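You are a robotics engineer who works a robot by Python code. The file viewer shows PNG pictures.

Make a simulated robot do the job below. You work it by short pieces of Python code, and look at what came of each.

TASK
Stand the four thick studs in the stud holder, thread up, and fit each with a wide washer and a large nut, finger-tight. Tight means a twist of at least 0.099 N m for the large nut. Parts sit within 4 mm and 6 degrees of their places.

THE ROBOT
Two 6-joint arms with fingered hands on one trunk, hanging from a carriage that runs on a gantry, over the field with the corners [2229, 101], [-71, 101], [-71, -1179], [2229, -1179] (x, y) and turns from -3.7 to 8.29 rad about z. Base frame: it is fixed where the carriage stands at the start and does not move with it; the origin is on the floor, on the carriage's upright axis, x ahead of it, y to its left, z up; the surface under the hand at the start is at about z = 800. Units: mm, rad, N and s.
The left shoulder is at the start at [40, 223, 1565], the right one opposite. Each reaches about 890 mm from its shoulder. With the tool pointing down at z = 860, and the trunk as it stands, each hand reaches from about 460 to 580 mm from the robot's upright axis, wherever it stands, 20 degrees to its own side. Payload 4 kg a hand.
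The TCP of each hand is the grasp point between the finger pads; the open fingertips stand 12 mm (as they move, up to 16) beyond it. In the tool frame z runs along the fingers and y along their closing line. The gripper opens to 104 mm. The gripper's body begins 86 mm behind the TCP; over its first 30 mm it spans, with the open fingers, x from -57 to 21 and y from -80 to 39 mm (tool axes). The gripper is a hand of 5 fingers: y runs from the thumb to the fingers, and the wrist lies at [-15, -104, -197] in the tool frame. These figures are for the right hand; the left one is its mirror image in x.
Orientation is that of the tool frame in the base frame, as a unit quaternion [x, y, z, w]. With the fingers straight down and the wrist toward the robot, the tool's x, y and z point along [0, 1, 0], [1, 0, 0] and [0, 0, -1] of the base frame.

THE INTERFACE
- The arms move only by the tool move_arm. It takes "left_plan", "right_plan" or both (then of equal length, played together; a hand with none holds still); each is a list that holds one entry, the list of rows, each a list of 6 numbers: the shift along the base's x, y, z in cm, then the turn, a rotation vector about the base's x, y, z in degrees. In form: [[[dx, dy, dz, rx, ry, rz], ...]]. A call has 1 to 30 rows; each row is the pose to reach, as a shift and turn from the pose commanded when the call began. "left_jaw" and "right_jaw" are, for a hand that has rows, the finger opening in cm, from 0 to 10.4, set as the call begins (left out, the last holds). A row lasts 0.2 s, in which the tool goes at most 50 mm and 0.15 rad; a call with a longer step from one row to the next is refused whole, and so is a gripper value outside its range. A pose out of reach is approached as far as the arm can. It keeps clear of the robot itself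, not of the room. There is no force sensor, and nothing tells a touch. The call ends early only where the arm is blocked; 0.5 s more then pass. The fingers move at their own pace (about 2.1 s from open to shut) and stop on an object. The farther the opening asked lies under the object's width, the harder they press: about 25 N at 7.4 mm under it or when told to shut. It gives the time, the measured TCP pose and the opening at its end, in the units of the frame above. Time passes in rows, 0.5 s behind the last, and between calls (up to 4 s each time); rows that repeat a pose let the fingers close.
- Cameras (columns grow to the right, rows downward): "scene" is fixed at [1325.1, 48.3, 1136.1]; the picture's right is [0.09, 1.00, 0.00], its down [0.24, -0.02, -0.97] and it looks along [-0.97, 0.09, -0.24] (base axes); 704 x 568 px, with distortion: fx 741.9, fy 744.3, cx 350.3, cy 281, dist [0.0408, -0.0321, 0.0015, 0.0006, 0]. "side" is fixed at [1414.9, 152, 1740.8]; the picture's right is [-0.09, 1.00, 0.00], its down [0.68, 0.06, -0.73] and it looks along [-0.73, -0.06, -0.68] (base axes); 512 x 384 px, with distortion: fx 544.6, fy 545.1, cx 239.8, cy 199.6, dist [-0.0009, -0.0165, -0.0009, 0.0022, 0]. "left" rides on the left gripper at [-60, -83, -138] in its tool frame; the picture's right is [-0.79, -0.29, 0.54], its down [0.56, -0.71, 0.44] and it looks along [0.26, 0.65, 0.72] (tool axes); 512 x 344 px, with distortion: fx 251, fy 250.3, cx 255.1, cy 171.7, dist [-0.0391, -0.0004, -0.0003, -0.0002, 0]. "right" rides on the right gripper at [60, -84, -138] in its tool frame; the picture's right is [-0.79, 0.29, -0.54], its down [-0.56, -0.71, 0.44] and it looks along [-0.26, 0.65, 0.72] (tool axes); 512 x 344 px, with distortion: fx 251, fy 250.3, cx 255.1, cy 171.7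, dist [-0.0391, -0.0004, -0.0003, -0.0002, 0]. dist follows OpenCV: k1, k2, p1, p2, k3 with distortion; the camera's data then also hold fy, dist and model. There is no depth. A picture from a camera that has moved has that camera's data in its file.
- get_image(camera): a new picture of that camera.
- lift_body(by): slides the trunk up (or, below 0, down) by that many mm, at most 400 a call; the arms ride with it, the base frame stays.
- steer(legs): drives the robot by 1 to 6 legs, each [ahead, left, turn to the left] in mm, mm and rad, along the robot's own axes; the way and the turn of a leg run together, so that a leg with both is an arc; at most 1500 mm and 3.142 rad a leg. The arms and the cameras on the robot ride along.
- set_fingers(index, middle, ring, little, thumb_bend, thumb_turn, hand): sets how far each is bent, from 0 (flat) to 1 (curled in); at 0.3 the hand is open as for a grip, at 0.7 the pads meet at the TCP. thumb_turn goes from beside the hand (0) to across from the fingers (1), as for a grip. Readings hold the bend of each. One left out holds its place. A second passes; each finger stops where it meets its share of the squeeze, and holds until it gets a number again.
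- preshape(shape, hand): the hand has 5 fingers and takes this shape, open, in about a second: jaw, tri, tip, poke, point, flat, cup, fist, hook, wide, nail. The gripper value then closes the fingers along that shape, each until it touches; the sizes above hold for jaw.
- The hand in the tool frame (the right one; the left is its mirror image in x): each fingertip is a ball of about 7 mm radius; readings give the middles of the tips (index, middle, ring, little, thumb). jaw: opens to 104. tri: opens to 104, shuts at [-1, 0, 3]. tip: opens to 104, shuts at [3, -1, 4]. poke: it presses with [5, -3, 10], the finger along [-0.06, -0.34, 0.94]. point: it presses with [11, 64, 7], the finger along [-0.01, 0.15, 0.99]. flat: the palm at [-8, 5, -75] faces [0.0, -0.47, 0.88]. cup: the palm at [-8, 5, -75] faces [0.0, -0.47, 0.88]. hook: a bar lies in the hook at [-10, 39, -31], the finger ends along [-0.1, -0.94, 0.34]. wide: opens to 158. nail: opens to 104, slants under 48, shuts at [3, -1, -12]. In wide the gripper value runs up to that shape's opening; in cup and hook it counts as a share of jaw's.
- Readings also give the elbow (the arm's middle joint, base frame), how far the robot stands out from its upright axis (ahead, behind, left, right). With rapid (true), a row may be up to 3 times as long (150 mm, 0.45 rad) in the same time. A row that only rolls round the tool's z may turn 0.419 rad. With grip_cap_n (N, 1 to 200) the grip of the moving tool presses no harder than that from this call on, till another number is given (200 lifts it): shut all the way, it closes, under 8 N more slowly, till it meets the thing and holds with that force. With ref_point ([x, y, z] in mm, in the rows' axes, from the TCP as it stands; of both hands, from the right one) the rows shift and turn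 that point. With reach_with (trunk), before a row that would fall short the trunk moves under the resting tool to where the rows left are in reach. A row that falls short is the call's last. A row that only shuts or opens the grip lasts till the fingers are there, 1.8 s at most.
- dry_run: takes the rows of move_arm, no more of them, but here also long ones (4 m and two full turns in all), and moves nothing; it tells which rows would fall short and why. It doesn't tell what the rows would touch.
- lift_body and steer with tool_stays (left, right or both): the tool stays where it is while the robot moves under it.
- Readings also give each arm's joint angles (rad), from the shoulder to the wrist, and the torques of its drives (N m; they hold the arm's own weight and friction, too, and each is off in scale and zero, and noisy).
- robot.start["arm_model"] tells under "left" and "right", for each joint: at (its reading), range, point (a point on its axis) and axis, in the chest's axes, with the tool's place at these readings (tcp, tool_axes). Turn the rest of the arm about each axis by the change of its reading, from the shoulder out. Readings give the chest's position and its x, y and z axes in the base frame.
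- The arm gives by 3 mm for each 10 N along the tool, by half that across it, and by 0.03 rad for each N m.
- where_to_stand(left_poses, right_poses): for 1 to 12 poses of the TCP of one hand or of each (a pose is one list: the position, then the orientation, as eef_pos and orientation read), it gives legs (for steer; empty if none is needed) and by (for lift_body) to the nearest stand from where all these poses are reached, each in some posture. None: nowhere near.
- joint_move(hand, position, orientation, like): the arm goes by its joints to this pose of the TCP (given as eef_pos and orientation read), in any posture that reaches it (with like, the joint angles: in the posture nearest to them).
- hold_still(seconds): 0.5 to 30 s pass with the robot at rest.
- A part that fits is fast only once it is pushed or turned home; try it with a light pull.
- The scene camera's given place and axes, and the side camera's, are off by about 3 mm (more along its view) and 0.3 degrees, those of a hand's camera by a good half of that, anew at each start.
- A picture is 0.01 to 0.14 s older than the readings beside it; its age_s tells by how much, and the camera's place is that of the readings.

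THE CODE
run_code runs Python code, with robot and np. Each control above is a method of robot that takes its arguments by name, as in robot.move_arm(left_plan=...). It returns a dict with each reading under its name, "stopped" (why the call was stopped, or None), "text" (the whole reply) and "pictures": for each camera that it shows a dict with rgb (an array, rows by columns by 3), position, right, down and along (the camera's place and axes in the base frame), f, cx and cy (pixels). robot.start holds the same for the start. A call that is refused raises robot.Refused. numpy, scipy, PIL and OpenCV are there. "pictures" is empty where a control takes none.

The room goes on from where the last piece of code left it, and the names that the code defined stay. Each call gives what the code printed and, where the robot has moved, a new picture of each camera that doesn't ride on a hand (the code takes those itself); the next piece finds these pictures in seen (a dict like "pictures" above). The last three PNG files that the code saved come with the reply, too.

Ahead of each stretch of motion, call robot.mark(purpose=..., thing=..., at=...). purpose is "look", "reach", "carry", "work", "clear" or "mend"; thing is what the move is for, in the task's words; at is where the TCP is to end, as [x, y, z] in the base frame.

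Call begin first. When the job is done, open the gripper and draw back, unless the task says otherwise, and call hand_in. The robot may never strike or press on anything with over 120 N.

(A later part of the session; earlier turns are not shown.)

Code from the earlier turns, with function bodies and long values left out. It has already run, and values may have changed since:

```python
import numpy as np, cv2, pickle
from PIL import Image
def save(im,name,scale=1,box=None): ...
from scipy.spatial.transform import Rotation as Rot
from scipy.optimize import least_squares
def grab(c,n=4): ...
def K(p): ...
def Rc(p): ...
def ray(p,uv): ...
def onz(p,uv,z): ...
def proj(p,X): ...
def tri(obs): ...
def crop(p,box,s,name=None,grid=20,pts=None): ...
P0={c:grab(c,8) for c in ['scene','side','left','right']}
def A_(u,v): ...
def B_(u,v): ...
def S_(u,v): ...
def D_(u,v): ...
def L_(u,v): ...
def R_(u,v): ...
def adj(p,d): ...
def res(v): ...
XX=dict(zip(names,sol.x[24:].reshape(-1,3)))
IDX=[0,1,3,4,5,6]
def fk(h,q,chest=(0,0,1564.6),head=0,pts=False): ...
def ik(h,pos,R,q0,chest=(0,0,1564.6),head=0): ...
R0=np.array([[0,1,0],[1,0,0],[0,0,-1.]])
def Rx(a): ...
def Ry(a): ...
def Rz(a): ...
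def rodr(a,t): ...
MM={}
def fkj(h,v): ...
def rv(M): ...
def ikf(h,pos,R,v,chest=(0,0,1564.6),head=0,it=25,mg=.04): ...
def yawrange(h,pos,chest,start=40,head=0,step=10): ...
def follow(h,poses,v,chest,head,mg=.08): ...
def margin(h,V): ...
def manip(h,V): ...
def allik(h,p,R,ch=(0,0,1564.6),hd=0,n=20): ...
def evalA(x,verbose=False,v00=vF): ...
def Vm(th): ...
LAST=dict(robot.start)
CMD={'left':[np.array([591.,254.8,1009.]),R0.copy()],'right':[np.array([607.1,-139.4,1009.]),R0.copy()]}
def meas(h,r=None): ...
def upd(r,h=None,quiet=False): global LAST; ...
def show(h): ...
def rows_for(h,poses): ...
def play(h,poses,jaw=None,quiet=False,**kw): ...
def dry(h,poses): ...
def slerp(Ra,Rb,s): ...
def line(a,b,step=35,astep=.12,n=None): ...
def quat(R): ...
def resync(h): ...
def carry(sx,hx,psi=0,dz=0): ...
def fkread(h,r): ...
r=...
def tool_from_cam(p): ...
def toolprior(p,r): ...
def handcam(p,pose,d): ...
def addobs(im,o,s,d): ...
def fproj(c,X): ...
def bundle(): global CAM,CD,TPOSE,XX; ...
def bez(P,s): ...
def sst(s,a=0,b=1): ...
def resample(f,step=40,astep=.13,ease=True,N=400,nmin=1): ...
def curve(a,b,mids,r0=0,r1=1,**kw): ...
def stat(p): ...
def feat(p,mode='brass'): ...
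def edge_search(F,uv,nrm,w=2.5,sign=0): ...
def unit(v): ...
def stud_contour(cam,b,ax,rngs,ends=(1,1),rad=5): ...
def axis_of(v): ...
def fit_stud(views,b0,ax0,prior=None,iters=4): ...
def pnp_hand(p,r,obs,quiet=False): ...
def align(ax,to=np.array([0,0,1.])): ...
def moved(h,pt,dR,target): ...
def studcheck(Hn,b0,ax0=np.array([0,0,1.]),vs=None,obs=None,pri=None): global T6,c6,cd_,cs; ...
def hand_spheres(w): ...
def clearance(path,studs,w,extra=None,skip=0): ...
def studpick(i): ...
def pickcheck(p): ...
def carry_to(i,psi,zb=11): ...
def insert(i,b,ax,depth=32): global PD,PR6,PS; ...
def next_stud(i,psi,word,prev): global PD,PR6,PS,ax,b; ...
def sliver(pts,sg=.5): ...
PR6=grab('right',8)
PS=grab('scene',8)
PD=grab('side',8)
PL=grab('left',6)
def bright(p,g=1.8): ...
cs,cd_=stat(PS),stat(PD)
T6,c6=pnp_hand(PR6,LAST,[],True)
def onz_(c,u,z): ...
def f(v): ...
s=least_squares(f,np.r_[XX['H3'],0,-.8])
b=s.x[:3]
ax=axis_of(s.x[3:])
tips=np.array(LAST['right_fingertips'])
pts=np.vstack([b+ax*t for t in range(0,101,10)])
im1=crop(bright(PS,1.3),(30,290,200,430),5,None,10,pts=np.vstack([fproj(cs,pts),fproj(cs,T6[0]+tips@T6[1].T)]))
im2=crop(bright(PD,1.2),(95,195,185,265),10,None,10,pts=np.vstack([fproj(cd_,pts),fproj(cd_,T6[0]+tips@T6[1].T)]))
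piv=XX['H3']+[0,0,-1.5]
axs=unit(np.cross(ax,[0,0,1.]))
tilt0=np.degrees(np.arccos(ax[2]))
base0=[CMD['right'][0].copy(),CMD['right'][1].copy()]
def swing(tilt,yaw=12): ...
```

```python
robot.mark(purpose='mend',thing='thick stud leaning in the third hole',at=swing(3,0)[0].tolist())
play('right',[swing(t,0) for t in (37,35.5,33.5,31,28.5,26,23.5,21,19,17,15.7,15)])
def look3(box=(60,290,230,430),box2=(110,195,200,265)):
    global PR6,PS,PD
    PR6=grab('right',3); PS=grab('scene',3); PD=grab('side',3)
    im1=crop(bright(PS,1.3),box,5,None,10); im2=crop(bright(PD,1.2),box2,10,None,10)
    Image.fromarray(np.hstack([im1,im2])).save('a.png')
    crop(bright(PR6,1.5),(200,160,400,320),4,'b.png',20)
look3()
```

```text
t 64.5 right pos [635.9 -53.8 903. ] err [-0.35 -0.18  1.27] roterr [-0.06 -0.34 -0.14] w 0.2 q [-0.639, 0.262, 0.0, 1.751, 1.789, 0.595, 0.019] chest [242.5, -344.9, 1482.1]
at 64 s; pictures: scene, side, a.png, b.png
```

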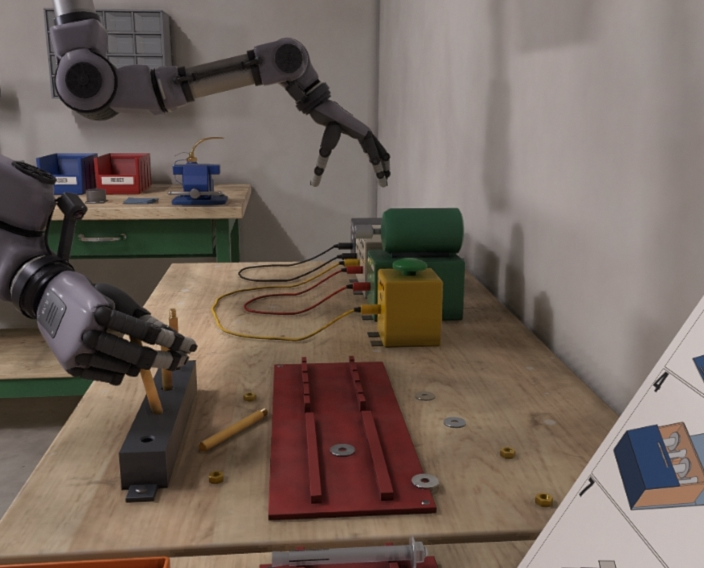

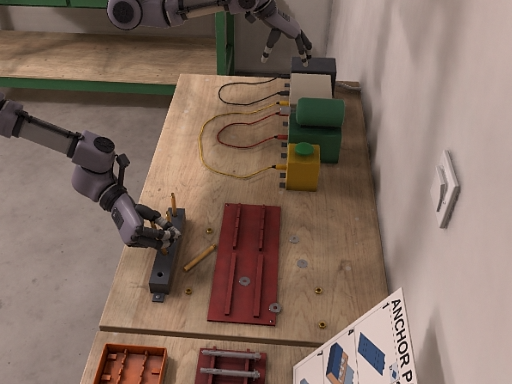

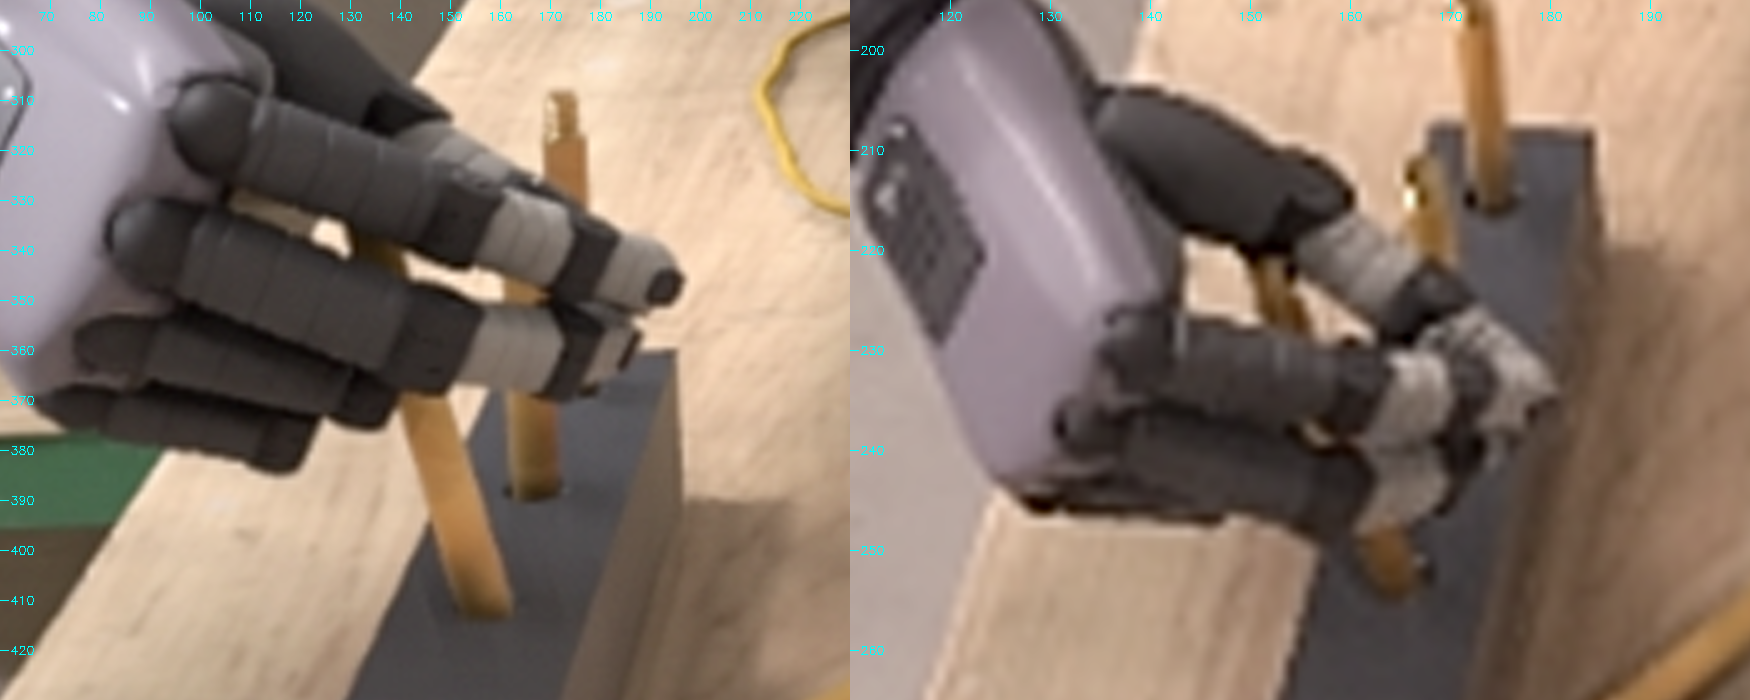

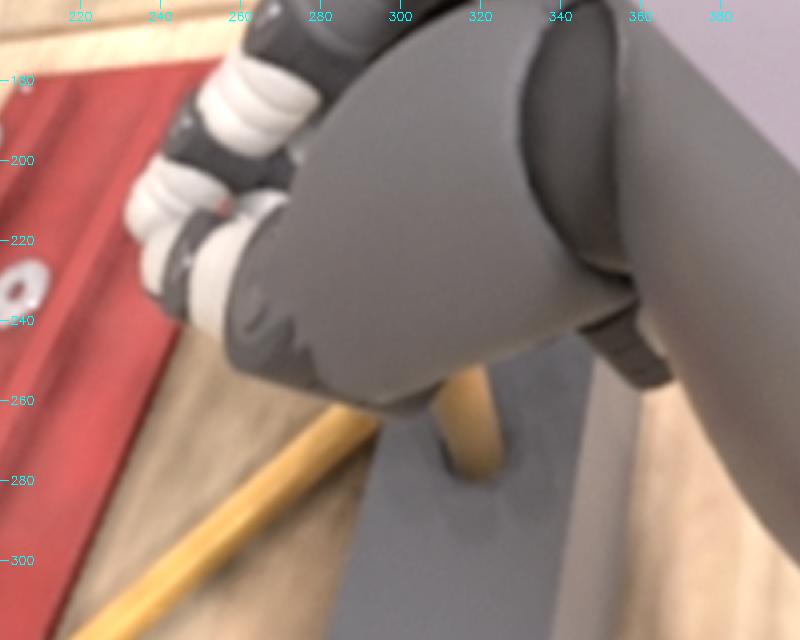

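```python
play('right',[swing(t,0) for t in (14,12.5,11,9.5,8,6.5,5,4,3,2.5)])
look3()
```

```text
t 66.9 right pos [638.4 -40.6 894.8] err [ 0.74 -0.76  0.44] roterr [-0.22 -0.24 -0.13] w 0.2 q [-0.609, 0.387, 0.0, 1.82, 2.346, 0.691, -0.471] chest [242.6, -344.8, 1482.1]
at 67 s; pictures: scene, side, a.png, b.png
```

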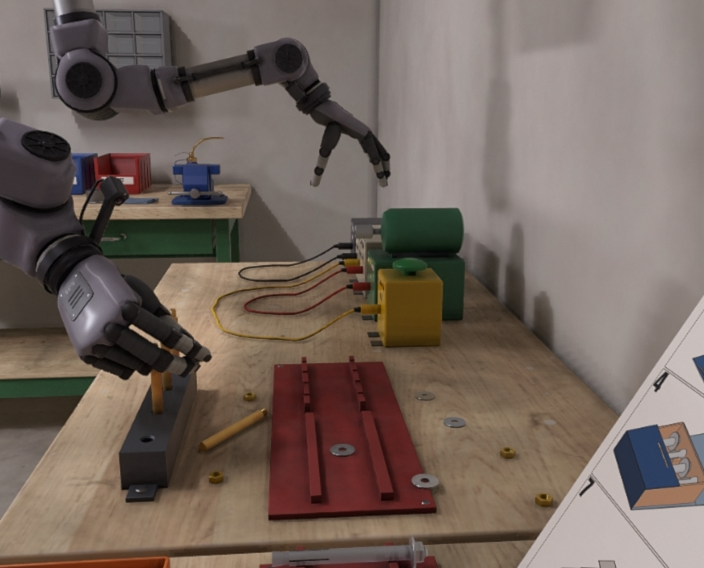

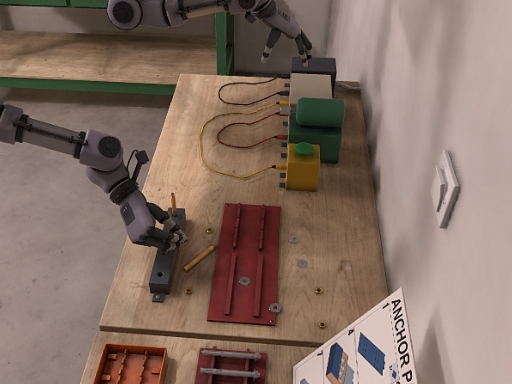

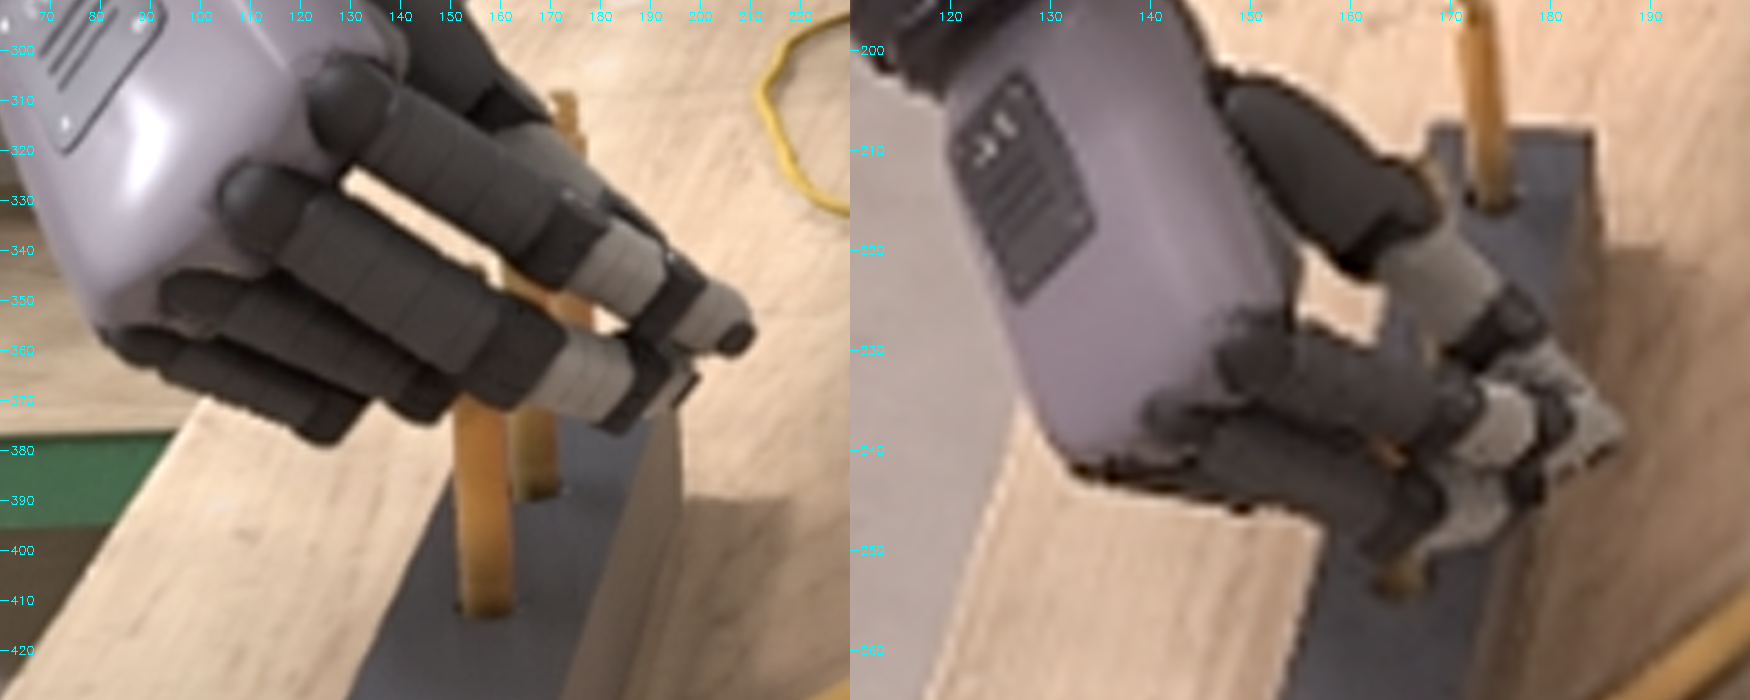

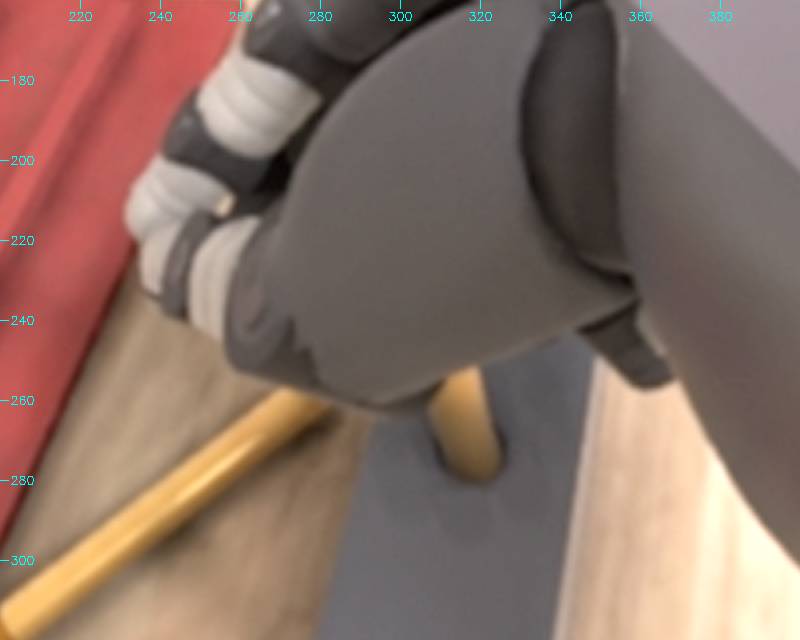

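```python
cs,cd_=stat(PS),stat(PD)
print(fproj(cs,XX['H3']+[0,0,69.7]))
b0=onz(cs,(170+158/5,340+530/5),805); t0=onz(cs,(170+474/5,340+352/5),805); print(b0,t0,np.linalg.norm(t0-b0))
def fit_lying(views,b0,t0):
    d=unit(t0-b0); v=np.r_[b0[:2],np.arctan2(d[1],d[0])]
    mk=lambda v:(np.array([v[0],v[1],805.]),np.array([np.cos(v[2]),np.sin(v[2]),0]))
    for it in range(4):
        T=[]
        for c,rg,en in views:
            u,n=stud_contour(c,*mk(v),rg,en); e,w=edge_search(feat(c,'brass'),u,n,2.5 if it<2 else 1.5,-1); T.append((e,n,np.clip(w/2,0,1)))
        s=least_squares(lambda v:np.concatenate([((stud_contour(c,*mk(v),rg,en)[0]-e)*n).sum(1)*w/.5 for (c,rg,en),(e,n,w) in zip(views,T)]),v,loss='soft_l1');v=s.x
    return mk(v)
T6,c6=pnp_hand(PR6,LAST,[],True)
Fb,Fa=fit_lying([(cs,[(2,86)],(1,1)),(cd_,[(2,86)],(1,1)),(c6,[(45,86)],(0,1))],b0,t0); print(Fb,Fa,Fb+Fa*99.5)
ims=[crop(c,bx,s,None,0,pts=stud_contour(c,Fb,Fa,[(0,100)])[0][::3]) for c,bx,s in ((cs,(190,390,280,460),7),(cd_,(175,238,225,273),14),(c6,(170,246,310,344),5))]
Image.fromarray(np.hstack(ims)).save('a.png')
# hand outline of the left hand, seen along its tool x
TL=meas('left')
def toolview(c,T,ax0,ax1,fixv,r0,r1,s=3):
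    a0=np.arange(r0[0],r0[1],1/s);a1=np.arange(r1[0],r1[1],1/s);A,B=np.meshgrid(a0,a1)
    Xt=np.full(A.shape+(3,),float(fixv));Xt[...,ax0]=A;Xt[...,ax1]=B
    u=fproj(c,T[0]+Xt.reshape(-1,3)@T[1].T).reshape(A.shape+(2,)).astype(np.float32)
    im=cv2.remap(bright(c,1.4)['rgb'],u[...,0],u[...,1],cv2.INTER_CUBIC)
    for x in range(int(np.ceil(r0[0]/20))*20,r0[1],20):
        cv2.line(im,(int((x-r0[0])*s),0),(int((x-r0[0])*s),im.shape[0]),(0,200,200),1);cv2.putText(im,str(x),(int((x-r0[0])*s)+2,12),0,.4,(255,255,0),1)
    for y in range(int(np.ceil(r1[0]/20))*20,r1[1],20):
        cv2.line(im,(0,int((y-r1[0])*s)),(im.shape[1],int((y-r1[0])*s)),(0,200,200),1);cv2.putText(im,str(y),(2,int((y-r1[0])*s)-2),0,.4,(255,255,0),1)
    return im
im1=toolview(cs,TL,1,2,10,(-170,90),(-260,30)); im2=toolview(stat(P0['scene']),meas('right',robot.start),0,2,-20,(-80,100),(-260,30))
Image.fromarray(np.hstack([im1,im2])).save('b.png')
```

```text
[[153.85 343.42]]
[649.14 -37.47 805.  ] [569.11  21.79 805.  ] 99.5854174118206
[653.36 -36.28 805.  ] [-0.81  0.58  0.  ] [572.61  21.86 805.  ]
at 67 s; pictures: b.png
```

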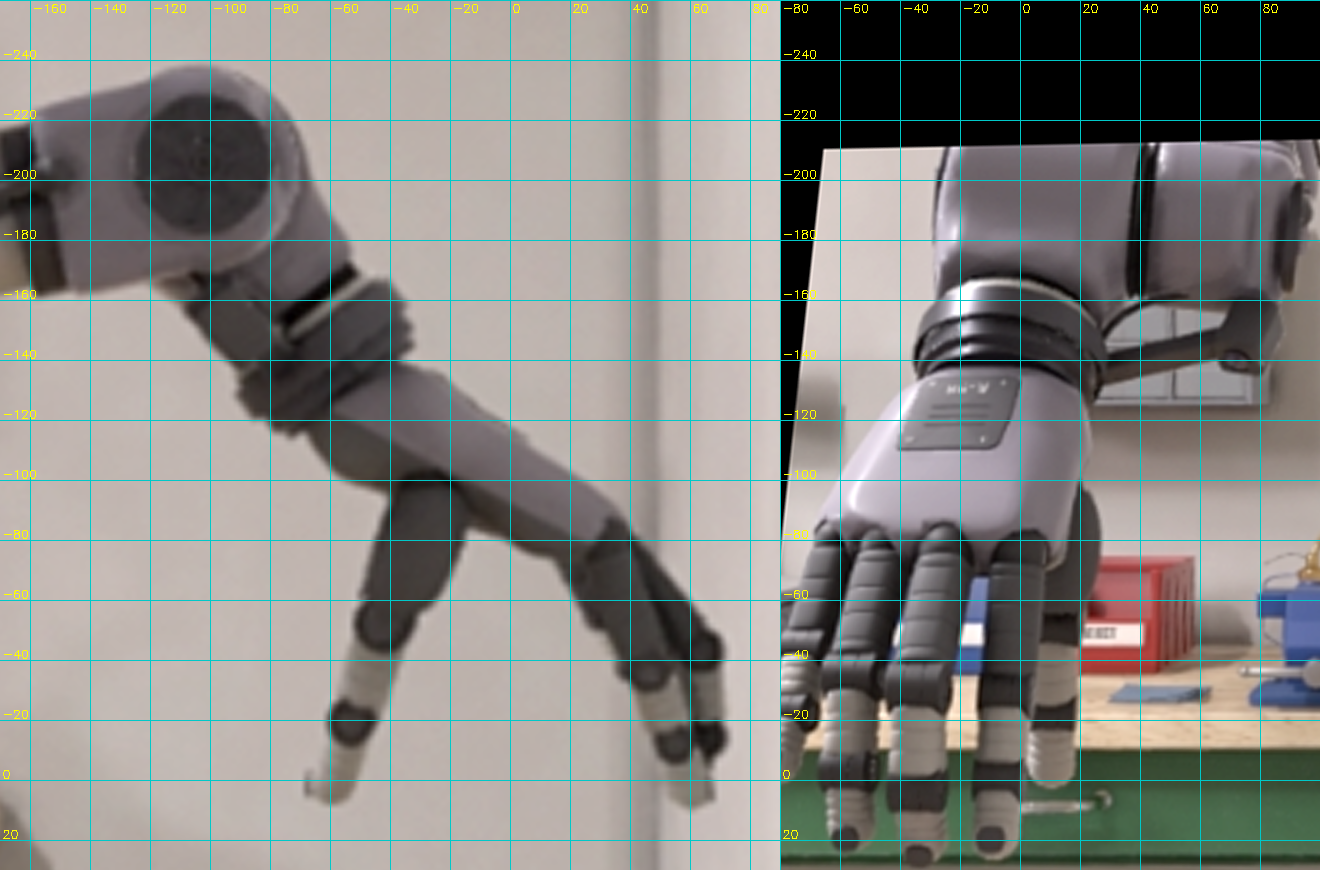

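```python
def hand_spheres(w):
    t=w/2+7
    S=[(7,t,4,8),(-10,t,3,8),(0,-t,2,8),(8,t+12,-12,9),(-10,t+12,-12,9),(10,t+22,-35,11),(-11,t+22,-35,11),(10,32,-60,11),(-11,32,-60,11),(10,27,-80,12),(-11,27,-80,12),
       (-31,25,-37,10),(-29,3,-40,9),(-50,20,-47,10),(-47,0,-48,9),(-26,-7,-60,9),(-43,-9,-66,9),(-32,25,-62,11),(-50,22,-66,11),(-32,27,-82,12),(-50,22,-85,12),
       (0,-t-12,-15,9),(0,-t*.5-28,-45,11),(0,-t*.3-26,-70,16),(0,-30,-90,16),(0,-10,-100,18),(-35,-10,-100,18),(0,-48,-115,20),(-30,-48,-115,20),(-15,-62,-143,33),(-15,-104,-197,45),(30,-104,-197,45),(60,-84,-138,22)]
    return np.array(S,float)
yawF=np.degrees(np.arctan2(Fa[1],Fa[0]))-90; aF=18
RF=Rz(yawF)@Rx(-aF)@R0; pF=Fb+Fa*66
a=CMD['right']; hov=(np.array([pF[0],pF[1],915.]),RF)
up=curve(a,hov,[a[0]+[0,-2,40],a[0]+[0,-2,75],hov[0]+[10,-10,45]],.35,1)
print(clearance(up,[XX['H1'],XX['H2'],XX['H3']],2)); print([np.round(p).tolist() for p,R in up])
dn=[(np.array([pF[0],pF[1],z]),RF) for z in (915,880,840,795)]
print(clearance(dn,[XX['H1'],XX['H2'],XX['H3']],22),clearance(dn[:1],[XX['H1'],XX['H2'],XX['H3']],104))
print(dry('right',up+dn).split('\n')[0])
print(follow('right',up+dn,np.array(LAST['right_joint angles'])[IDX],np.array(LAST['chest position']),1.5655,0.0))
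```

```text
[2, 24, 32, 39, 46, 52, 55, 57, 59, 62, 64, 63, 62, 61, 59]
[[638.0, -40.0, 912.0], [633.0, -36.0, 943.0], [630.0, -32.0, 949.0], [627.0, -29.0, 951.0], [625.0, -27.0, 952.0], [623.0, -24.0, 952.0], [621.0, -21.0, 951.0], [619.0, -19.0, 950.0], [616.0, -16.0, 949.0], [614.0, -13.0, 946.0], [611.0, -10.0, 943.0], [609.0, -7.0, 939.0], [605.0, -4.0, 932.0], [602.0, -0.0, 924.0], [600.0, 2.0, 915.0]]
[51, 47, 45, 24] [23]
right hand would fall short: row 9, 10, 11, 12 (row 9: joint 4 at its end (1 is at the shoulder); short by 3.0 mm and 0.122 rad; another posture of the arm reaches the last pose; with reach_with the robot looks for a place from which the rows are in reach)
None
at 67 s; pictures: scene, side
```

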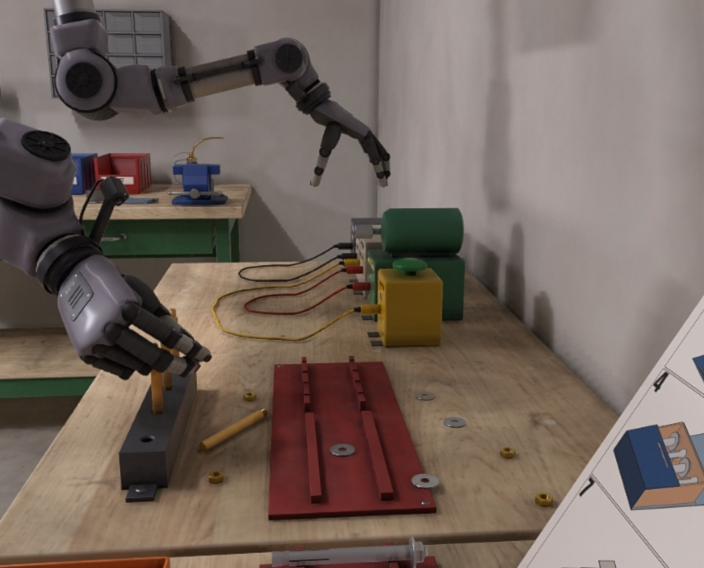

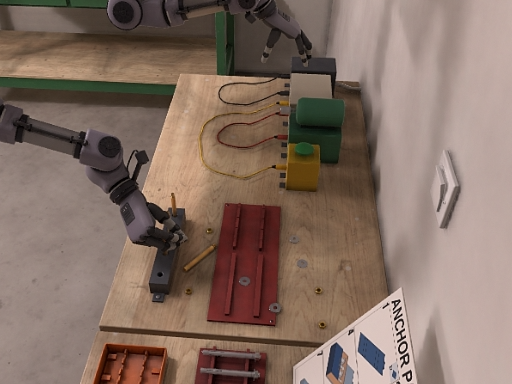

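```python
ch=np.array(LAST['chest position']);hd=1.5655
for aF in (10,20,30,40):
    RF=Rz(yawF)@Rx(-aF)@R0
    sol_=allik('right',(pF[0],pF[1],800),RF,ch,hd); print('a',aF,[np.round(s,2).tolist() for s in sol_])
    for v in sol_:
      for psi in (-30,0,30,60,90):
        Rh=Rz(psi)@Rx(90-aF)@R0; ph=np.array([694,-80,915.]); a=(np.array([pF[0],pF[1],800.]),RF)
        path=curve(a,(ph,Rh),[a[0]+[0,0,70],a[0]+[0,0,150],ph+[0,50,55],ph+[0,0,35]],.12,.88,N=60)+[(ph-[0,0,45],Rh)]
        W=follow('right',path,v,ch,hd,.03)
        if W is not None: print('   ',psi,W[-1],'minq5',np.abs(W[:,4]).min().round(2),'maxstep',np.abs(np.diff(W,axis=0)).max().round(2),'minq2',W[:,1].min().round(2),'clear',min(clearance(path,[XX['H1'],XX['H2'],XX['H3']],8)))
```

```text
a 10 [[-0.2, 0.02, 1.25, -0.74, -0.72, 1.06], [-0.21, 0.27, 1.48, 2.79, 0.88, -2.3]]
a 20 [[-0.14, -0.02, 1.16, -0.91, -0.83, 1.07], [-0.16, 0.18, 1.45, 2.6, 1.01, -2.35]]
    -30 [-0.41  0.11  1.46  1.75  1.1   0.23] minq5 1.06 maxstep 0.23 minq2 0.11 clear 6
a 30 [[-0.07, -0.06, 1.03, -1.08, -0.94, 1.1], [-0.1, 0.1, 1.38, 2.4, 1.1, -2.39]]
    -30 [-0.45  0.18  1.6   2.02  1.12 -0.04] minq5 1.12 maxstep 0.2 minq2 0.11 clear 4
    0 [-0.61  0.34  1.62  1.84  0.66  0.08] minq5 0.66 maxstep 0.2 minq2 0.11 clear 25
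a 40 [[0.02, -0.08, 0.85, -1.23, -1.05, 1.14], [-0.02, 0.03, 1.26, 2.19, 1.18, -2.4]]
    90 [-0.19  0.76  0.87  2.22 -1.12 -0.98] minq5 0.39 maxstep 0.64 minq2 -0.1 clear 41
    -30 [-0.46  0.25  1.69  2.27  1.19 -0.28] minq5 1.19 maxstep 0.18 minq2 0.03 clear 3
    0 [-0.63  0.43  1.71  2.23  0.72 -0.29] minq5 0.72 maxstep 0.19 minq2 0.03 clear 25
at 67 s; pictures: none, as the robot has not moved
```

```python
rgsave=MM['right'][3].copy(); MM['right'][3][3]=[-4.5,4.5]; MM['right'][3][5]=[-4.5,4.5]
for z in (930,860,800):
    print('z',z)
    for yw in (0,20,40,54):
        row=[];v=np.array([-0.16,0.18,1.45,2.6,1.01,-2.35])
        for pt in (-30,-20,-10,0,15,30,45):
            v,e=ikf('right',(pF[0],pF[1],z),Rz(yw)@Rx(pt)@R0,v,ch,hd,80); row.append('%5.2f/%4.2f'%(v[3],v[4]) if e<1 else '    -     ')
        print(yw,row)
MM['right'][3][:]=rgsave
```

```text
z 930
0 ['    -     ', ' 2.66/1.96', ' 2.73/1.86', ' 2.77/1.73', ' 2.76/1.49', ' 2.67/1.23', ' 2.45/0.96']
20 [' 2.47/1.84', ' 2.62/1.76', ' 2.75/1.65', ' 2.86/1.51', ' 2.93/1.25', ' 2.87/0.95', ' 2.65/0.67']
40 [' 2.48/1.61', ' 2.68/1.54', ' 2.86/1.43', ' 3.01/1.28', ' 3.14/0.98', ' 3.13/0.64', ' 2.93/0.32']
54 [' 2.54/1.44', ' 2.77/1.38', ' 2.98/1.27', ' 3.14/1.11', ' 3.32/0.78', ' 3.51/0.39', '    -     ']
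z 860
0 [' 2.60/1.82', ' 2.65/1.75', ' 2.69/1.65', ' 2.71/1.52', ' 2.68/1.29', ' 2.56/1.04', ' 2.29/0.80']
20 [' 2.47/1.65', ' 2.59/1.56', ' 2.69/1.45', ' 2.77/1.31', ' 2.83/1.04', ' 2.76/0.75', ' 2.47/0.48']
40 [' 2.44/1.43', ' 2.61/1.34', ' 2.77/1.23', ' 2.91/1.07', ' 3.05/0.78', ' 3.11/0.44', ' 2.99/0.09']
54 [' 2.48/1.25', ' 2.69/1.18', ' 2.88/1.06', ' 3.05/0.90', ' 3.30/0.59', ' 4.05/0.18', '    -     ']
z 800
0 [' 2.58/1.59', ' 2.63/1.55', ' 2.65/1.46', ' 2.66/1.34', ' 2.61/1.12', ' 2.44/0.88', ' 2.09/0.68']
20 [' 2.45/1.47', ' 2.54/1.39', ' 2.63/1.27', ' 2.70/1.13', ' 2.73/0.87', ' 2.62/0.59', ' 2.16/0.36']
40 [' 2.39/1.27', ' 2.54/1.17', ' 2.69/1.05', ' 2.82/0.89', ' 2.97/0.60', ' 3.08/0.25', ' 2.90/-0.10']
54 [' 2.40/1.10', ' 2.60/1.01', ' 2.79/0.88', ' 2.97/0.72', ' 3.31/0.41', '    -     ', '    -     ']
at 67 s; pictures: none, as the robot has not moved
```

```python
aF=20; RF=Rz(yawF)@Rx(-aF)@R0
a=CMD['right']; hov=(np.array([pF[0]-3,pF[1]+2,895.]),RF)
e0=Rot.from_matrix(a[1]@R0.T).as_euler('ZXY',degrees=True); print(e0)
def fup(s):
    p=bez([a[0],a[0]+[0,-3,70],a[0]+[-5,10,85],hov[0]+[0,10,50],hov[0]],s)
    sp=sst(s,.15,.72); sy=sst(s,.5,1)
    return p,Rot.from_euler('ZXY',[e0[0]+(yawF-e0[0])*sy,e0[1]+(-aF-e0[1])*sp,e0[2]*(1-sp)],degrees=True).as_matrix()@R0
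up=resample(fup)
STUDS=[XX['H1'],XX['H2'],XX['H3']]
print(clearance(up,STUDS,2),clearance(up[-1:],STUDS,104)); print([np.round(p).tolist() for p,R in up[:5]])
dn=[(np.array([pF[0],pF[1],z]),RF) for z in (880,840,795)]
txt=dry('right',up+dn).split('\n')[0];print(txt,len(up))
print(follow('right',up+dn,np.array(LAST['right_joint angles'])[IDX],ch,hd,0.0)[:,3])
assert txt.startswith('every')
robot.mark(purpose='mend',thing='fallen thick stud',at=[float(pF[0]),float(pF[1]),797.])
play('right',up)
r=robot.preshape(shape='nail',hand='right'); upd(r,'right'); print(LAST['right_fingertips'])
PR8=grab('right',4); PS=grab('scene',4); PD=grab('side',4)
T8,c8=pnp_hand(PR8,LAST,[],True)
crop(PR8,(0,0,512,344),2.4,'a.png',40,pts=np.vstack([stud_contour(c8,Fb,Fa,[(0,100)])[0][::3],fproj(c8,[XX[n] for n in XX if n[0]!='S'])]))
crop(bright(PS,1.3),(130,250,330,470),5,'b.png',20)
```

```text
[-0.21 51.64  6.26]
[2, 24, 36, 43, 46, 49, 52, 54, 57, 59, 62, 64, 66, 68, 70, 68, 64, 60, 58] [24]
[[637.0, -40.0, 912.0], [636.0, -38.0, 939.0], [634.0, -35.0, 947.0], [632.0, -33.0, 952.0], [630.0, -30.0, 954.0]]
right hand would fall short: row 5, 6, 7, 8, 9, 10, 11 (row 5: joint 4 at its end (1 is at the shoulder); short by 2.0 mm and 0.052 rad; another posture of the arm reaches the last pose; with reach_with the robot looks for a place from which the rows are in reach) 19
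Traceback (most recent call last):
  File "code52", line 14, in <module>
    print(follow('right',up+dn,np.array(LAST['right_joint angles'])[IDX],ch,hd,0.0)[:,3])
          ~~~~~~~~~~~~~~~~~~~~~~~~~~~~~~~~~~~~~~~~~~~~~~~~~~~~~~~~~~~~~~~~~~~~~~~~~^^^^^
TypeError: 'NoneType' object is not subscriptable
at 67 s; pictures: scene, side
```

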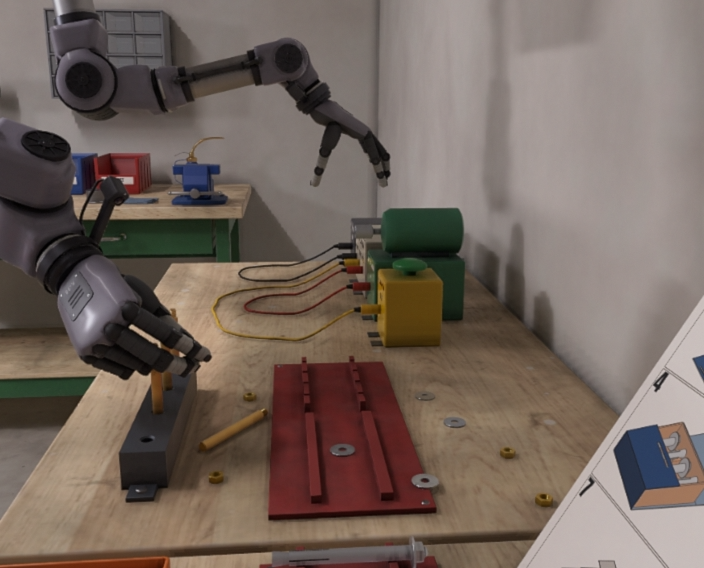

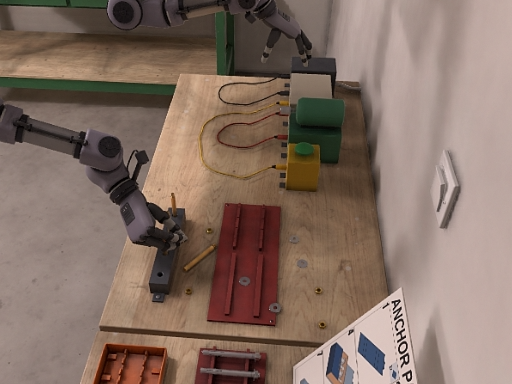

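```python
MM['right'][3][3]=[-4.5,4.5]
vcur=np.array(LAST['right_joint angles'])[IDX]
def mkup(m1,m2,p0,p1,y0):
    def fup(s):
        p=bez([a[0],a[0]+[0,-3,62],m1,m2,hov[0]],s)
        sp=sst(s,p0,p1); sy=sst(s,y0,1)
        return p,Rot.from_euler('ZXY',[e0[0]+(yawF-e0[0])*sy,e0[1]+(-aF-e0[1])*sp,e0[2]*(1-sst(s,.1,.4))],degrees=True).as_matrix()@R0
    return resample(fup,N=100)
best=[]
for m1 in ([620,-20,965],[590,0,960],[560,20,960]):
  for m2 in ([590,30,900],[560,50,900]):
    for p0,p1,y0 in ((.25,.8,.6),(.35,.85,.65),(.3,.75,.65)):
        P=mkup(np.array(m1),np.array(m2),p0,p1,y0); W=follow('right',P,vcur,ch,hd,0.0)
        if W is not None: print(m1,m2,p0,p1,y0,len(P),W[:,3].max().round(2),W[:,1].min().round(2),clearance(P,STUDS,2)[:5],min(clearance(P,STUDS,2)[2:]))
MM['right'][3][:]=rgsave
```

```text
[620, -20, 965] [590, 30, 900] 0.25 0.8 0.6 19 2.83 0.19 [1, 16, 22, 28, 35] 22
[620, -20, 965] [590, 30, 900] 0.35 0.85 0.65 19 2.8 0.19 [1, 16, 16, 22, 28] 16
[620, -20, 965] [590, 30, 900] 0.3 0.75 0.65 20 2.83 0.19 [1, 16, 20, 26, 33] 20
[620, -20, 965] [560, 50, 900] 0.25 0.8 0.6 19 2.79 0.15 [1, 16, 21, 27, 34] 21
[620, -20, 965] [560, 50, 900] 0.35 0.85 0.65 19 2.76 0.15 [1, 16, 15, 21, 28] 15
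[620, -20, 965] [560, 50, 900] 0.3 0.75 0.65 20 2.8 0.15 [1, 16, 18, 25, 32] 18
[590, 0, 960] [590, 30, 900] 0.25 0.8 0.6 19 2.78 0.17 [0, 13, 16, 24, 32] 16
[590, 0, 960] [590, 30, 900] 0.35 0.85 0.65 19 2.76 0.18 [0, 13, 12, 20, 27] 12
[590, 0, 960] [590, 30, 900] 0.3 0.75 0.65 20 2.79 0.17 [0, 13, 15, 22, 30] 15
[590, 0, 960] [560, 50, 900] 0.25 0.8 0.6 19 2.75 0.13 [0, 12, 16, 24, 33] 16
[590, 0, 960] [560, 50, 900] 0.35 0.85 0.65 19 2.72 0.14 [0, 12, 12, 22, 30] 12
[590, 0, 960] [560, 50, 900] 0.3 0.75 0.65 20 2.75 0.13 [0, 12, 14, 23, 32] 14
[560, 20, 960] [590, 30, 900] 0.25 0.8 0.6 19 2.74 0.16 [-1, 8, 15, 25, 34] 15
[560, 20, 960] [590, 30, 900] 0.35 0.85 0.65 19 2.73 0.16 [-1, 8, 14, 23, 32] 14
[560, 20, 960] [590, 30, 900] 0.3 0.75 0.65 20 2.74 0.15 [-1, 8, 14, 24, 33] 14
[560, 20, 960] [560, 50, 900] 0.25 0.8 0.6 20 2.72 0.12 [-1, 8, 13, 24, 35] 13
[560, 20, 960] [560, 50, 900] 0.35 0.85 0.65 20 2.72 0.13 [-1, 8, 13, 25, 33] 13
[560, 20, 960] [560, 50, 900] 0.3 0.75 0.65 21 2.72 0.12 [-1, 8, 13, 24, 34] 13
at 67 s; pictures: none, as the robot has not moved
```

```python
a0=CMD['right']; pre=[(a0[0]+[0,-2,6],a0[1]),(a0[0]+[0,-3,22],a0[1])]
a=pre[-1]
def fup(s):
    p=bez([a[0],a[0]+[0,0,35],np.array([595,0,955.]),np.array([570,40,900.]),hov[0]],s)
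    sp=sst(s,.2,.8); sy=sst(s,.6,1)
    return p,Rot.from_euler('ZXY',[e0[0]+(yawF-e0[0])*sy,e0[1]+(-aF-e0[1])*sp,e0[2]*(1-sst(s,.05,.35))],degrees=True).as_matrix()@R0
up=pre+resample(fup)
print(clearance(up,STUDS,2))
txt=dry('right',up+dn).split('\n')[0];print(txt,len(up))
assert txt.startswith('every')
print(follow('right',up+dn,vcur,ch,hd,0.0)[:,3])
robot.mark(purpose='mend',thing='fallen thick stud',at=[float(pF[0]),float(pF[1]),797.])
play('right',up)
r=robot.preshape(shape='nail',hand='right'); upd(r,'right'); print(LAST['right_fingertips'])
PR8=grab('right',4); PS=grab('scene',4); PD=grab('side',4)
T8,c8=pnp_hand(PR8,LAST,[],True)
crop(PR8,(0,0,512,344),2.4,'a.png',40,pts=np.vstack([stud_contour(c8,Fb,Fa,[(0,100)])[0][::3],fproj(c8,[XX[n] for n in XX if n[0]!='S'])]))
crop(bright(PS,1.3),(130,250,330,470),5,'b.png',20)
```

```text
[1, 6, 15, 17, 21, 28, 35, 42, 50, 57, 65, 72, 75, 77, 79, 80, 78, 74, 69, 64, 58]
every row is in reach 21
[2.36 2.4  2.42 2.42 2.54 2.64 2.71 2.76 2.78 2.77 2.74 2.71 2.66 2.61 2.58 2.57 2.58 2.61 2.65 2.7  2.72 2.71 2.66 2.59]
t 71.5 right pos [596.    3.2 896.4] err [-0.8  -1.09  1.4 ] roterr [0.08 0.04 0.55] w 0.2 q [-0.241, 0.257, 0.0, 1.822, 2.723, 1.267, -2.482] chest [242.5, -344.8, 1482.1]
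t 72.4 right pos [596.2   2.7 896.4] err [-0.6  -1.59  1.4 ] roterr [ 0.   -0.19  0.53] w 97.0 q [-0.243, 0.257, 0.0, 1.824, 2.723, 1.269, -2.48] chest [242.6, -344.8, 1482.1]
[[9.7, 53.5, 4.0], [-9.2, -4.3, -47.0], [-25.5, -6.4, -56.2], [-41.6, -10.0, -62.8], [0.2, -56.3, 2.8]]
at 73 s; pictures: scene, side, a.png, b.png
```

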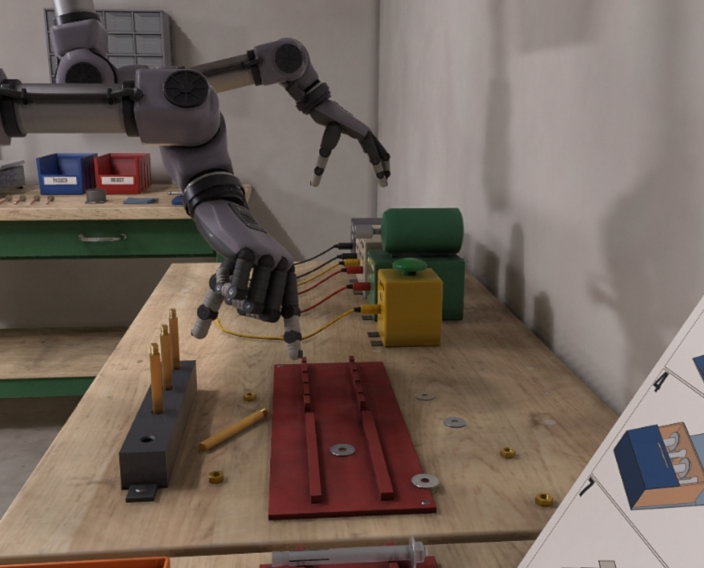

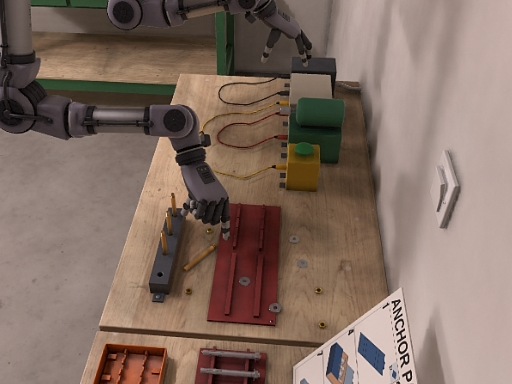

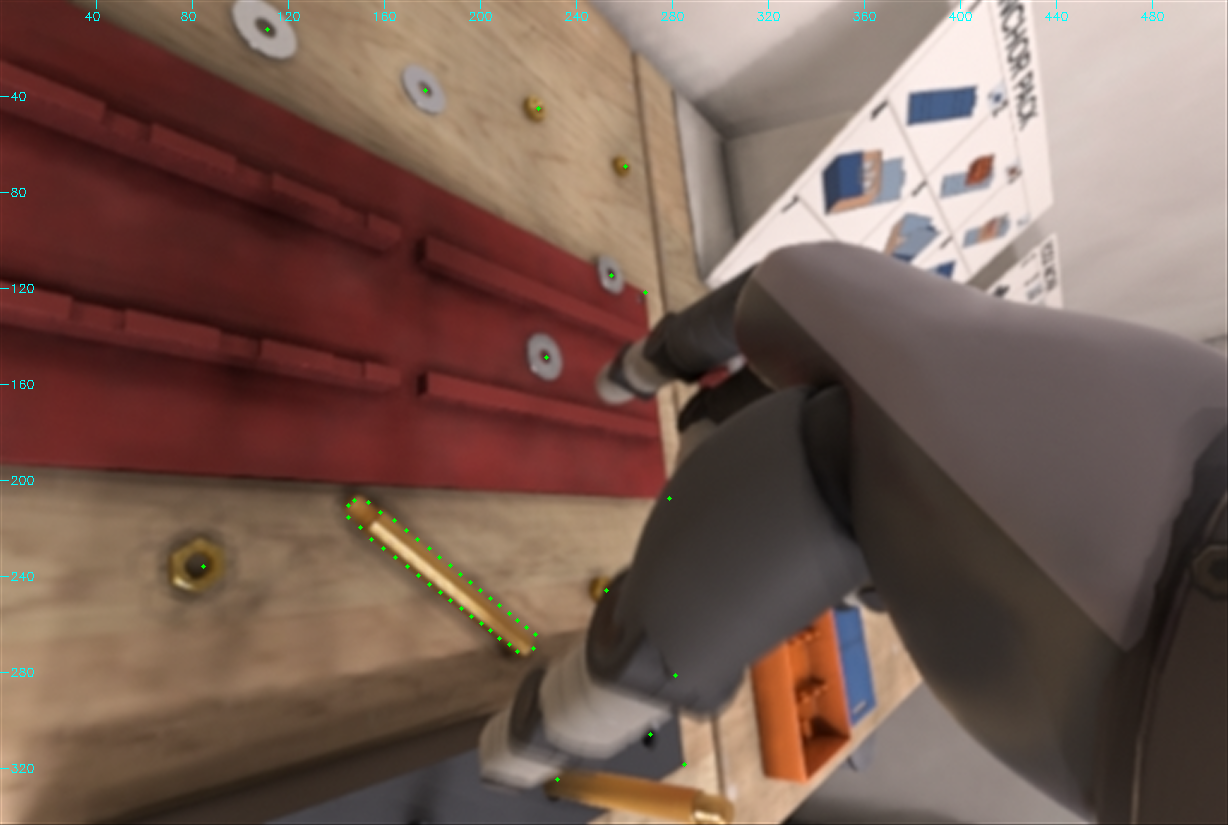

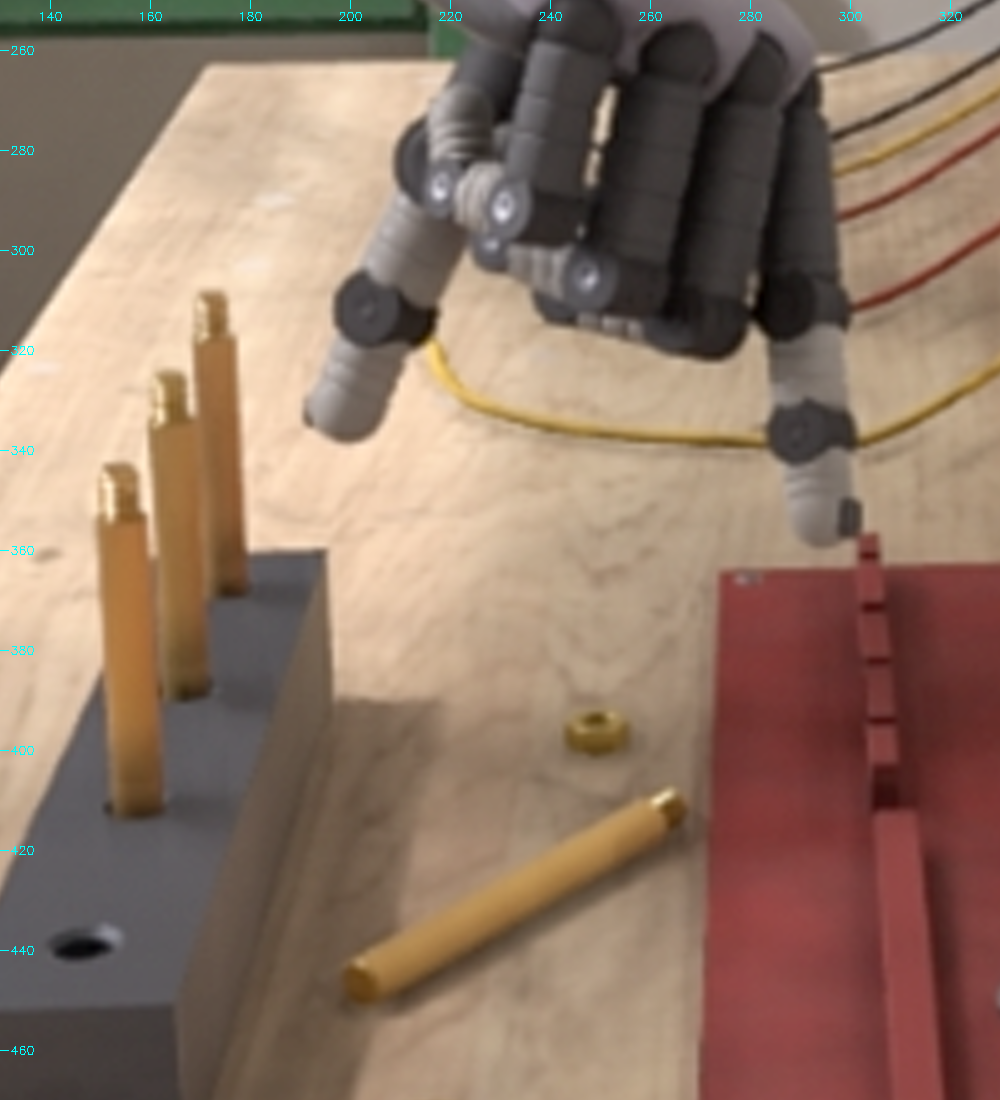

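```python
T8,c8=pnp_hand(PR8,LAST,[(XX['N2'],np.array([199,565])/2.4),(XX['W1'],np.array([544.5,357])/2.4),(XX['W2'],np.array([610,274.5])/2.4),(XX['W4'],np.array([265,29])/2.4),(XX['W3'],np.array([424,89])/2.4)])
print(T8[0]-CMD['right'][0],np.degrees(rv(T8[1]@CMD['right'][1].T)))
cs,cd_=stat(PS),stat(PD)
Fb,Fa=fit_lying([(cs,[(2,86)],(1,1)),(cd_,[(2,86)],(1,1)),(c8,[(2,86)],(1,1))],Fb,Fb+Fa*99); print(Fb,Fa,Fb+Fa*99.5)
yawF=np.degrees(np.arctan2(Fa[1],Fa[0]))-90; RF=Rz(yawF)@Rx(-aF)@R0
gp=Fb+Fa*66; ptool=np.array([3,-1,-10.]); g=(gp+[0,0,26]-RF@ptool,RF); print(g[0])
play('right',line(CMD['right'],g,n=9),jaw=21); print(LAST['right_fingertips'],LAST['right_bend'])
PR8=grab('right',4); PS=grab('scene',4); PD=grab('side',4)
T8,c8=pnp_hand(PR8,LAST,[],True); tw=T8[0]+np.array(LAST['right_fingertips'])[[0,4]]@T8[1].T; print(tw)
crop(bright(PR8,1.3),(170,140,330,300),6,'a.png',20,pts=np.vstack([stud_contour(c8,Fb,Fa,[(0,100)])[0][::3],fproj(c8,tw)]))
crop(bright(PS,1.3),(190,340,300,460),9,'b.png',10,pts=fproj(stat(PS),tw))
```

```text
pnp [ 0.61 -0.16  0.39  0.   -0.    0.02] res [ 0.36  0.1  -0.14  0.06  0.16  0.1  -0.08 -0.35 -0.08  0.2 ]
[ 0.38 -0.9   1.13] [ 0.02 -0.12  0.5 ]
[651.92 -36.79 805.  ] [-0.8  0.6  0. ] [572.12  22.65 805.  ]
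[604.59  -0.29 822.63]
t 77.6 right pos [605.5  -0.5 823. ] err [ 0.91 -0.21  0.37] roterr [-0.06 -0.23  0.34] w 22.3 q [-0.188, 0.211, 0.0, 1.546, 2.637, 1.072, -2.374] chest [242.6, -344.9, 1482.1]
[[7.0, 15.9, -12.7], [-9.2, -4.3, -47.0], [-26.5, -6.3, -55.3], [-42.0, -10.6, -62.5], [1.2, -20.3, -12.9]] [0.72, 0.93, 0.95, 0.97, 0.5, 1.0]
[[605.7   19.16 831.97]
 [588.58 -13.19 834.11]]
at 78 s; pictures: scene, side, a.png, b.png
```

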